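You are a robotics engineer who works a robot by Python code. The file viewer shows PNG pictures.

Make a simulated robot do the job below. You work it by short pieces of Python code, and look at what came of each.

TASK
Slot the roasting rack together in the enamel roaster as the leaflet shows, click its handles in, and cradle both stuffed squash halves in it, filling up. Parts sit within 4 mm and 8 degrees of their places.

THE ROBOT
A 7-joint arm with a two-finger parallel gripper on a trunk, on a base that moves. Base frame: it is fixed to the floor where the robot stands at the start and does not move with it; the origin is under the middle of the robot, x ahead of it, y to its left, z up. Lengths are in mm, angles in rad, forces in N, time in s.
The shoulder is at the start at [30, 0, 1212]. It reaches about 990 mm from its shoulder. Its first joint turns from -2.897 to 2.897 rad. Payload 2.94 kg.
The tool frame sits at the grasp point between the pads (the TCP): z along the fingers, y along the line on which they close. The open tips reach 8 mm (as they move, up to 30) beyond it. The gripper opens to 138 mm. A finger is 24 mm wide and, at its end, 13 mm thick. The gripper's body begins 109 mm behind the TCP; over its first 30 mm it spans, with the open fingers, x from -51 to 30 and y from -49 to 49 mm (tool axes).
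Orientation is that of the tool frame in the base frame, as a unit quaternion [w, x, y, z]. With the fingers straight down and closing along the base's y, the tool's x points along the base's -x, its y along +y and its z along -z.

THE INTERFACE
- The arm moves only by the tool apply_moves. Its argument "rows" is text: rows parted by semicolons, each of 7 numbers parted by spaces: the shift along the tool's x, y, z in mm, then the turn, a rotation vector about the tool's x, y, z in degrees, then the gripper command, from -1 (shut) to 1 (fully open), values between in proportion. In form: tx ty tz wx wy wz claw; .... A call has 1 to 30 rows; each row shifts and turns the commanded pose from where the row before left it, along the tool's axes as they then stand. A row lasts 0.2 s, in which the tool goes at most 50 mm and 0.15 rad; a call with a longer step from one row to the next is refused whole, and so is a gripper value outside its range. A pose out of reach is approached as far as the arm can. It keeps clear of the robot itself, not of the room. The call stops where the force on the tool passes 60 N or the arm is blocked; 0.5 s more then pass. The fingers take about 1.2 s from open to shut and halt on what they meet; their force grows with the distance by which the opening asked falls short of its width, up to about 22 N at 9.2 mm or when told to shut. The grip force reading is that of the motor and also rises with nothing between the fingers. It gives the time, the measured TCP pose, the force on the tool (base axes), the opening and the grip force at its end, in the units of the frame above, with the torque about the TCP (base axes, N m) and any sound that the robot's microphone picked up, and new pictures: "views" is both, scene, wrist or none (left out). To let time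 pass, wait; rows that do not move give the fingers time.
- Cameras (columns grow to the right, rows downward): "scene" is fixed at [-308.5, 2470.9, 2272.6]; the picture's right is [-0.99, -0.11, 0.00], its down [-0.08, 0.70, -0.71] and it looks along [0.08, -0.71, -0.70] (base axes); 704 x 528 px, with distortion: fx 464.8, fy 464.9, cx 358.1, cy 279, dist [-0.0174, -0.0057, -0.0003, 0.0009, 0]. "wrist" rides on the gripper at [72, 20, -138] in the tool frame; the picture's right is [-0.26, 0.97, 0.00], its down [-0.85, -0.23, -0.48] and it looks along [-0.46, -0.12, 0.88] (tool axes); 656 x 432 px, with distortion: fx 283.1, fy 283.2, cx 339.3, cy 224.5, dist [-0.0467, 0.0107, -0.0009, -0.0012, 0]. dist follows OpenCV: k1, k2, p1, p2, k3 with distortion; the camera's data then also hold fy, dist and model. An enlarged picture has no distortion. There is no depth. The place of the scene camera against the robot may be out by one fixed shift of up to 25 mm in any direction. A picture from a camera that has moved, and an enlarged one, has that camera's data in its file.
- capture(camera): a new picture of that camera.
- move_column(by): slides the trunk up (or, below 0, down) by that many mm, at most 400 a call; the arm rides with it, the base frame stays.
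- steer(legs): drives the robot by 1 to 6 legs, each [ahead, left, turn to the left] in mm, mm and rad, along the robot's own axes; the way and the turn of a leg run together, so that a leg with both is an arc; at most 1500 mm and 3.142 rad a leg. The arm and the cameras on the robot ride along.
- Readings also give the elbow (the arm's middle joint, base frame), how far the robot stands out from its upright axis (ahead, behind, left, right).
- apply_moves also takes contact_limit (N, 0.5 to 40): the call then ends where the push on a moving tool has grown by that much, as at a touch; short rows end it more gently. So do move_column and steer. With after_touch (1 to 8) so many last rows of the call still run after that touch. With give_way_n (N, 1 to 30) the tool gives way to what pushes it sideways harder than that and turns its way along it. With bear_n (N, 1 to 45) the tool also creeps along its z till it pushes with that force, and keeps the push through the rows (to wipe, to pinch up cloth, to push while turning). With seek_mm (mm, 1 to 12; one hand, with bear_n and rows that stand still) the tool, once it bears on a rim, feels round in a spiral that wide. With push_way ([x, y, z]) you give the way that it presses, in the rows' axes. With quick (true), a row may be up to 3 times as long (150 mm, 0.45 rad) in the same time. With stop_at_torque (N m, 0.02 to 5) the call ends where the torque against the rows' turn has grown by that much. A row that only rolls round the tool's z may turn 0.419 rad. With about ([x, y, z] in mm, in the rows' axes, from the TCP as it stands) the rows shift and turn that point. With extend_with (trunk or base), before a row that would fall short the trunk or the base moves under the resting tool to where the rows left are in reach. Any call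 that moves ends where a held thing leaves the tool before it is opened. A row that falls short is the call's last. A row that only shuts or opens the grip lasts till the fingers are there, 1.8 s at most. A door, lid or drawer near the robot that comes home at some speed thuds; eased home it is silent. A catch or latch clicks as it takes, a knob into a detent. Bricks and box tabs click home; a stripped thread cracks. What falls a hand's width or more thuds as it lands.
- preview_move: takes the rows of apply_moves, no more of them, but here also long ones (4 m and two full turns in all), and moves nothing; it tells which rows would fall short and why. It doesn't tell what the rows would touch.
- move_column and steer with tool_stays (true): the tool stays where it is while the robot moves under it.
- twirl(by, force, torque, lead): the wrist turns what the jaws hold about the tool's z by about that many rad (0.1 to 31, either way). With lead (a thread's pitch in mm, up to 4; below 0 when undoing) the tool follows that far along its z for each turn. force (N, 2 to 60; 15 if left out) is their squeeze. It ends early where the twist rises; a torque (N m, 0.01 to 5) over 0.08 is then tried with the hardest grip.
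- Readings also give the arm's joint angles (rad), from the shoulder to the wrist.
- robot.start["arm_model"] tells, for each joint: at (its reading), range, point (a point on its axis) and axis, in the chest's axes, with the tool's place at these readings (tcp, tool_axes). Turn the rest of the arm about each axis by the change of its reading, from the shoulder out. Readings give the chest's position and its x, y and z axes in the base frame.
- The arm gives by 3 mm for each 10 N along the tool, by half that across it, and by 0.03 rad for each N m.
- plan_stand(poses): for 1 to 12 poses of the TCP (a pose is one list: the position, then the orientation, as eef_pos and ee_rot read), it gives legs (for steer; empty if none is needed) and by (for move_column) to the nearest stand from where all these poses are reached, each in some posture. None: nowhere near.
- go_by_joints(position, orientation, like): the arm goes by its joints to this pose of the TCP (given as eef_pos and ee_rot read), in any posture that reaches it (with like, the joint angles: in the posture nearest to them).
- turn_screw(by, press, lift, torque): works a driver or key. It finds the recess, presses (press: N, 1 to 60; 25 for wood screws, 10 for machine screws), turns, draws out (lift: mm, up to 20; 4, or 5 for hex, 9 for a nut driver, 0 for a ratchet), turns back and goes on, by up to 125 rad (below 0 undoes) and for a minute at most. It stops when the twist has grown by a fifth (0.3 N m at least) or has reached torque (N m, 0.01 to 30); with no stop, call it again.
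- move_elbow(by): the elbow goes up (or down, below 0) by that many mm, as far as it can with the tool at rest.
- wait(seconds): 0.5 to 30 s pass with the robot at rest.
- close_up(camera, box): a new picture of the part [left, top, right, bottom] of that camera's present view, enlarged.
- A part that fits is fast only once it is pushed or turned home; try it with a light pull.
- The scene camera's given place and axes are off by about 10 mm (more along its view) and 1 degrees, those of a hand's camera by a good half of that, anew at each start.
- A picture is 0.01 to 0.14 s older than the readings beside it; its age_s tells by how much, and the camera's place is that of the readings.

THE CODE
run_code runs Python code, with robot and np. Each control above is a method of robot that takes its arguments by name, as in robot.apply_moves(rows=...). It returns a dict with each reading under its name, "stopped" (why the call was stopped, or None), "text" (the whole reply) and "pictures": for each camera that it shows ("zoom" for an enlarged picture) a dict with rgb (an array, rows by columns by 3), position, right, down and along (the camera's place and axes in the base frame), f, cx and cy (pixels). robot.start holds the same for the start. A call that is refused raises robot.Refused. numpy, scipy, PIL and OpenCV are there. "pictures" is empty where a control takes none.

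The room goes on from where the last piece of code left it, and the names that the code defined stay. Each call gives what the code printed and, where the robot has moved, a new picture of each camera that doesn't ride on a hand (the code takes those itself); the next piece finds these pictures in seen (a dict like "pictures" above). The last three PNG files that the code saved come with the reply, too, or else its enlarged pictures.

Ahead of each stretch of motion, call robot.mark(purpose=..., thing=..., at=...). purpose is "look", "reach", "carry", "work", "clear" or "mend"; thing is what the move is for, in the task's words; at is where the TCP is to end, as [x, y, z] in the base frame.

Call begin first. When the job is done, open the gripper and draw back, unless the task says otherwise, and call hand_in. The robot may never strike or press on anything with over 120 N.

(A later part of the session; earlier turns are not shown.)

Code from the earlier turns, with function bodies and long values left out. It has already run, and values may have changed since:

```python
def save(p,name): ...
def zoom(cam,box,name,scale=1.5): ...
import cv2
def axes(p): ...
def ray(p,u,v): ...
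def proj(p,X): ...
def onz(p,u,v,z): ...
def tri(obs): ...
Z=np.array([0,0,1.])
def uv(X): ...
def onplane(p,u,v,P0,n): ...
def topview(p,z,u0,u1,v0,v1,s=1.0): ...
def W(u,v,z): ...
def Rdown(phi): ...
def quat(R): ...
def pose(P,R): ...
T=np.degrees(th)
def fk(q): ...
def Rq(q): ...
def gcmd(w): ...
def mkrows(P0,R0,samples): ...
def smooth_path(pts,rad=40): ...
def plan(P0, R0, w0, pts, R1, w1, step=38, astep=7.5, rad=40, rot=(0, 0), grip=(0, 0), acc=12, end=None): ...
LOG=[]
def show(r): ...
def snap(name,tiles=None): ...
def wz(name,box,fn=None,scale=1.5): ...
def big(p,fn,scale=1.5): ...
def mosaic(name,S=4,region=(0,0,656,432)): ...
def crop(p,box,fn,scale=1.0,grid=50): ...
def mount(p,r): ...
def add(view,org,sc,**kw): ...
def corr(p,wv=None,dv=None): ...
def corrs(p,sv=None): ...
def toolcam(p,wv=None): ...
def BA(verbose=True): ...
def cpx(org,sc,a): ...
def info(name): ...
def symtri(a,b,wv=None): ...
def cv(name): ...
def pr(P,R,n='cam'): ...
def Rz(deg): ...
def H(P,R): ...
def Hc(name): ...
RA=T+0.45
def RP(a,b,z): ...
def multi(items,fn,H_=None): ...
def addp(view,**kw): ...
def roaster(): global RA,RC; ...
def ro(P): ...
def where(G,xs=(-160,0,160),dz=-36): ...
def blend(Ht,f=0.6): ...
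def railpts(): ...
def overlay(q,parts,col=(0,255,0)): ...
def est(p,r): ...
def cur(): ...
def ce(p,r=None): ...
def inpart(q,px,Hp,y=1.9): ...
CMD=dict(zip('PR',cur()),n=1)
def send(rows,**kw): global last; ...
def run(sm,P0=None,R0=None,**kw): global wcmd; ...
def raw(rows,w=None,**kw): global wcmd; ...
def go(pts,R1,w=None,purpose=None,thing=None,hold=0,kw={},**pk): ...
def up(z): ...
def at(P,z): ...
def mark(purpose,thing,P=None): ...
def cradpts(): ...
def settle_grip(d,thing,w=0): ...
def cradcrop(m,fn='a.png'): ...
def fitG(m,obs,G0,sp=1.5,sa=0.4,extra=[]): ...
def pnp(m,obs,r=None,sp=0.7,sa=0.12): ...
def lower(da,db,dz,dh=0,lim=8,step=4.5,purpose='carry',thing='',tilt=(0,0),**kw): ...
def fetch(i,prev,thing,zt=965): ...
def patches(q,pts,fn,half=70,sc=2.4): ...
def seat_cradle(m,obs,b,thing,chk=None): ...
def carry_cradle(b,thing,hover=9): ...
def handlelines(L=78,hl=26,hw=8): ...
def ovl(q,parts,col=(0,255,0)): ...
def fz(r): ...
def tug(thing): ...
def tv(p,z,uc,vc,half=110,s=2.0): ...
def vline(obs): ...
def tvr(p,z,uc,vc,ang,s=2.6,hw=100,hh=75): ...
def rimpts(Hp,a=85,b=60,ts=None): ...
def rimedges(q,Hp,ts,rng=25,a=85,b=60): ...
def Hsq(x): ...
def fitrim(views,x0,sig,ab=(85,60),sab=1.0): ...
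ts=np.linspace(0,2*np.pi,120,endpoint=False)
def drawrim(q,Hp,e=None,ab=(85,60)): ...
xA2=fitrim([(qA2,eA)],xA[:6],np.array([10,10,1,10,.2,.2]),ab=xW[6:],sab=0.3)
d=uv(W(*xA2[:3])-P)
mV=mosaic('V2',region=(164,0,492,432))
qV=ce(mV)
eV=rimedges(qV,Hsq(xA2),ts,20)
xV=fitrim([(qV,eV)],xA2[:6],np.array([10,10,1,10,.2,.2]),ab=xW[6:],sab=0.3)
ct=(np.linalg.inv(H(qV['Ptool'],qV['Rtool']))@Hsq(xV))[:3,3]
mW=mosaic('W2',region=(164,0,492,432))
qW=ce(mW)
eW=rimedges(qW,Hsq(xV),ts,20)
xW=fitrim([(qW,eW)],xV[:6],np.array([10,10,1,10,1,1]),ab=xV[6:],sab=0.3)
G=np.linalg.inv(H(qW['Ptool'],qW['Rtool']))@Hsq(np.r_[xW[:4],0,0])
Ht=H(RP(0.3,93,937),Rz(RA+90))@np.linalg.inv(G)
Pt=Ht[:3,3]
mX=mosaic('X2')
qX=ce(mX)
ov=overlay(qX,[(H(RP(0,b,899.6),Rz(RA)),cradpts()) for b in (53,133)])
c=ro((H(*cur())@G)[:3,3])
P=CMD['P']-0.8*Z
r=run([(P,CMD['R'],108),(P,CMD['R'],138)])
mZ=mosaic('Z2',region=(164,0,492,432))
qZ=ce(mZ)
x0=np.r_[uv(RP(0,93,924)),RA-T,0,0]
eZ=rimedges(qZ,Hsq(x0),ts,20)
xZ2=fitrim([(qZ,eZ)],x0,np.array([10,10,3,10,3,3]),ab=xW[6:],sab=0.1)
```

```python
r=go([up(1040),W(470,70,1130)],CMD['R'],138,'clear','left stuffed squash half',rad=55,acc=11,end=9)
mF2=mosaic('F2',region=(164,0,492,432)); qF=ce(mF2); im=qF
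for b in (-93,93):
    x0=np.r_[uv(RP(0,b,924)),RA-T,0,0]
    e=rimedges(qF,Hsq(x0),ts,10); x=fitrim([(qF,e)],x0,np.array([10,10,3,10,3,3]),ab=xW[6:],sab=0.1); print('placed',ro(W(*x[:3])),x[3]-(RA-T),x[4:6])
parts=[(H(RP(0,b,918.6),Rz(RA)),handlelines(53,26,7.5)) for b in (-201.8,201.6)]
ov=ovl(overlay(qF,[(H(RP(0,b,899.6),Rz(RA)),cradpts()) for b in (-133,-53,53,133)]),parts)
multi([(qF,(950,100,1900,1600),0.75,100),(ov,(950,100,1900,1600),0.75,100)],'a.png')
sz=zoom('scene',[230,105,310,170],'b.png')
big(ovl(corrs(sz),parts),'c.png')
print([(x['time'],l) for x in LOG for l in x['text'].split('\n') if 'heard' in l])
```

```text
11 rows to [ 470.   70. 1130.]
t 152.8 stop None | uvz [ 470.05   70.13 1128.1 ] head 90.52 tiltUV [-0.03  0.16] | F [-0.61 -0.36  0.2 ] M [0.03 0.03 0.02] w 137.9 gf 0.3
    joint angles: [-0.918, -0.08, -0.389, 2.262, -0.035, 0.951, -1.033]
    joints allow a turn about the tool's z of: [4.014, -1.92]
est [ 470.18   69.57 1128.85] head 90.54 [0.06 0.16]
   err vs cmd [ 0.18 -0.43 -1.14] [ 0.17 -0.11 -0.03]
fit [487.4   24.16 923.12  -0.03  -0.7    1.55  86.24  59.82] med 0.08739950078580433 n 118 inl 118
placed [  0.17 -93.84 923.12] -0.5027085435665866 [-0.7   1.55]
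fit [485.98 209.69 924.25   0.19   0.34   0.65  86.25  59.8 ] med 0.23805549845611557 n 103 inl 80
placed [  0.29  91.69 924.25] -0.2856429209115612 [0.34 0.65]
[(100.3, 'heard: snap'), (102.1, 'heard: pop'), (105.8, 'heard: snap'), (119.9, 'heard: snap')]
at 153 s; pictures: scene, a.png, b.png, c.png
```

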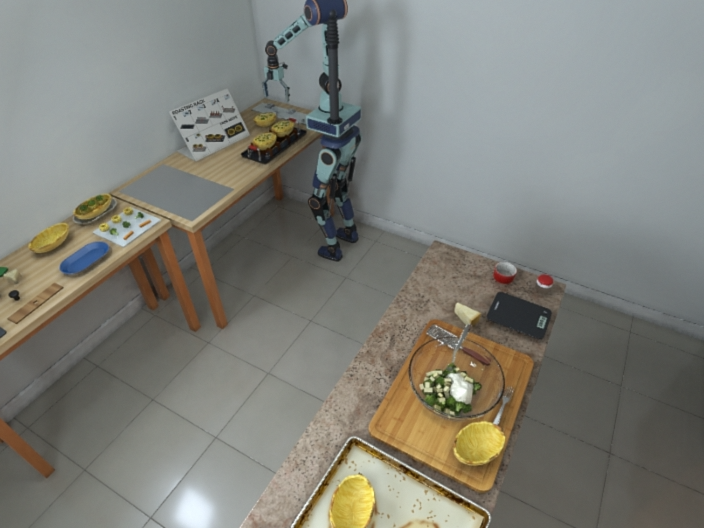

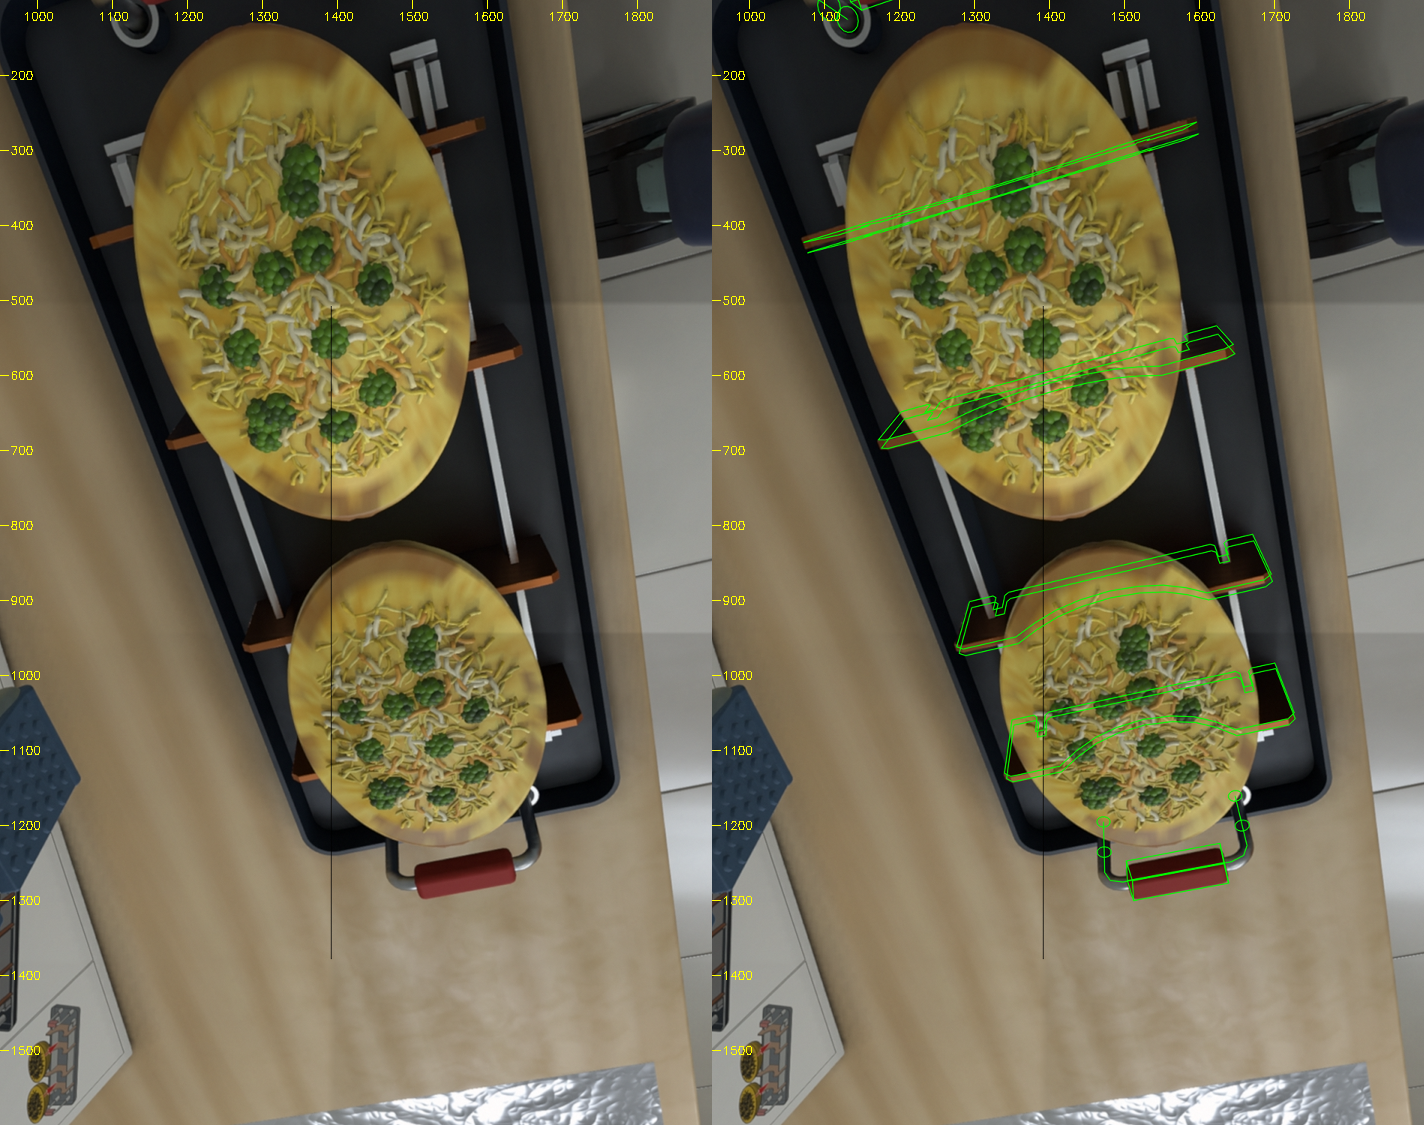

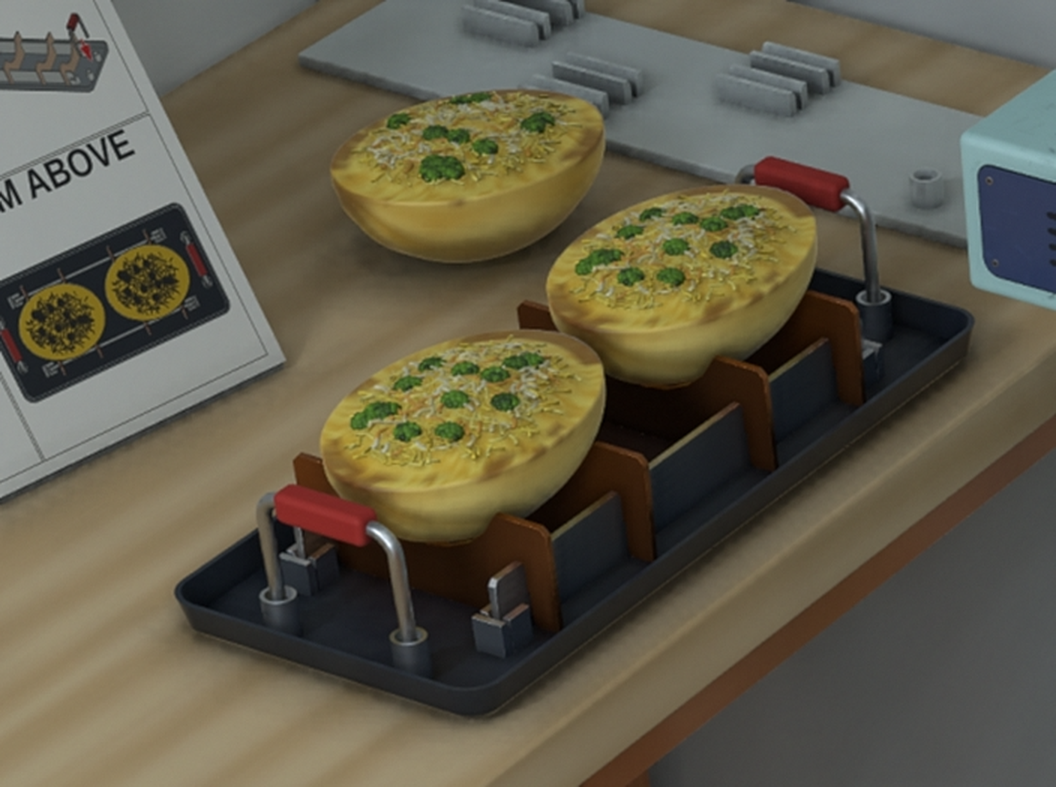

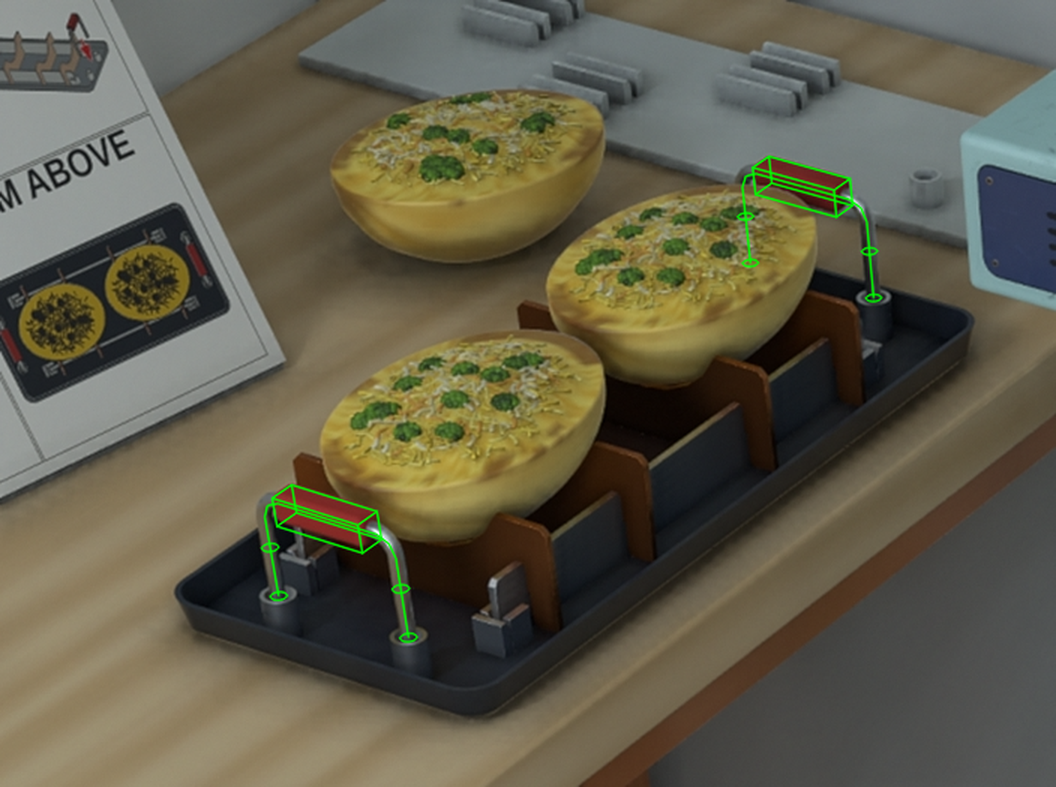

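```python
r=robot.wait(seconds=3); print([l for l in r['text'].split('\n') if 'heard' in l],r['grip_width'])
sz2=zoom('scene',[230,105,310,170],'b.png',1)
for n,(x0,y0,x1,y1) in dict(left=(230,225,390,310),right=(380,130,530,210),hL=(165,315,280,400),hR=(490,95,590,190)).items():
    print(n,cv2.phaseCorrelate(*[np.asarray(p['rgb'])[y0:y1,x0:x1].astype(np.float32).mean(2) for p in (sz,sz2)]))
```

```text
[] 137.9
left ((0.005847076231489723, 0.004129580132889998), 0.9893963174025218)
right ((-0.002727760473121066, -0.0074587837781763255), 0.9911002104282379)
hL ((-0.011348437223908547, -0.023482375923840948), 1.014179535287398)
hR ((-0.0077866569458109325, -0.034701905334294736), 0.9895754599571228)
at 156 s; pictures: scene, b.png
```

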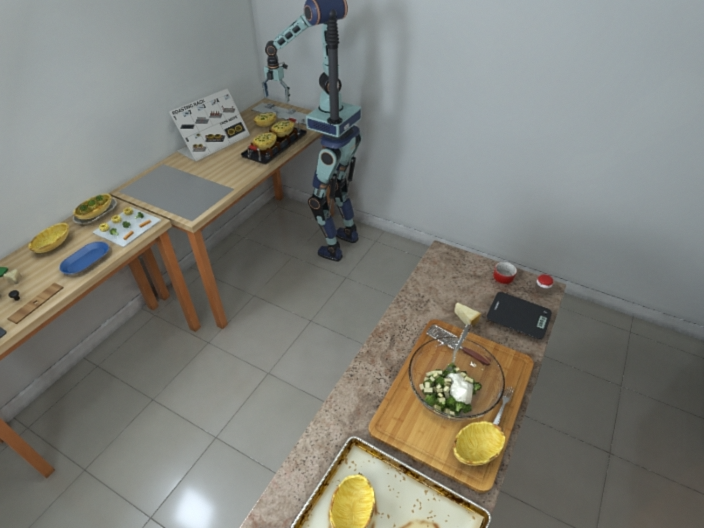

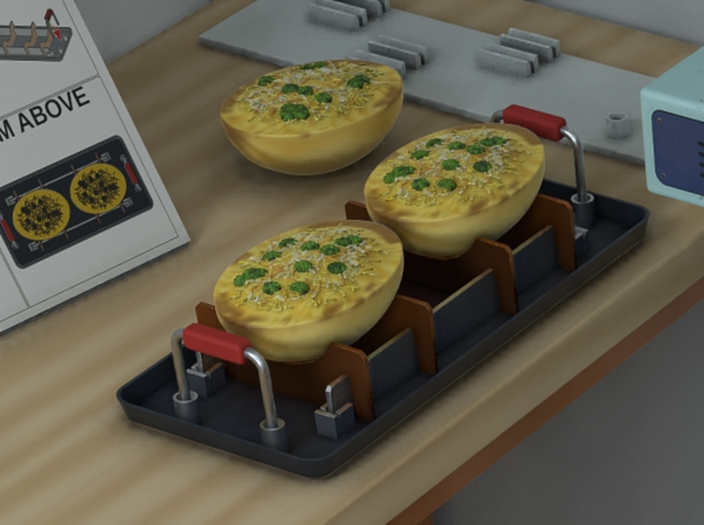

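Request:
hand_in()

```text
Handed in.
```

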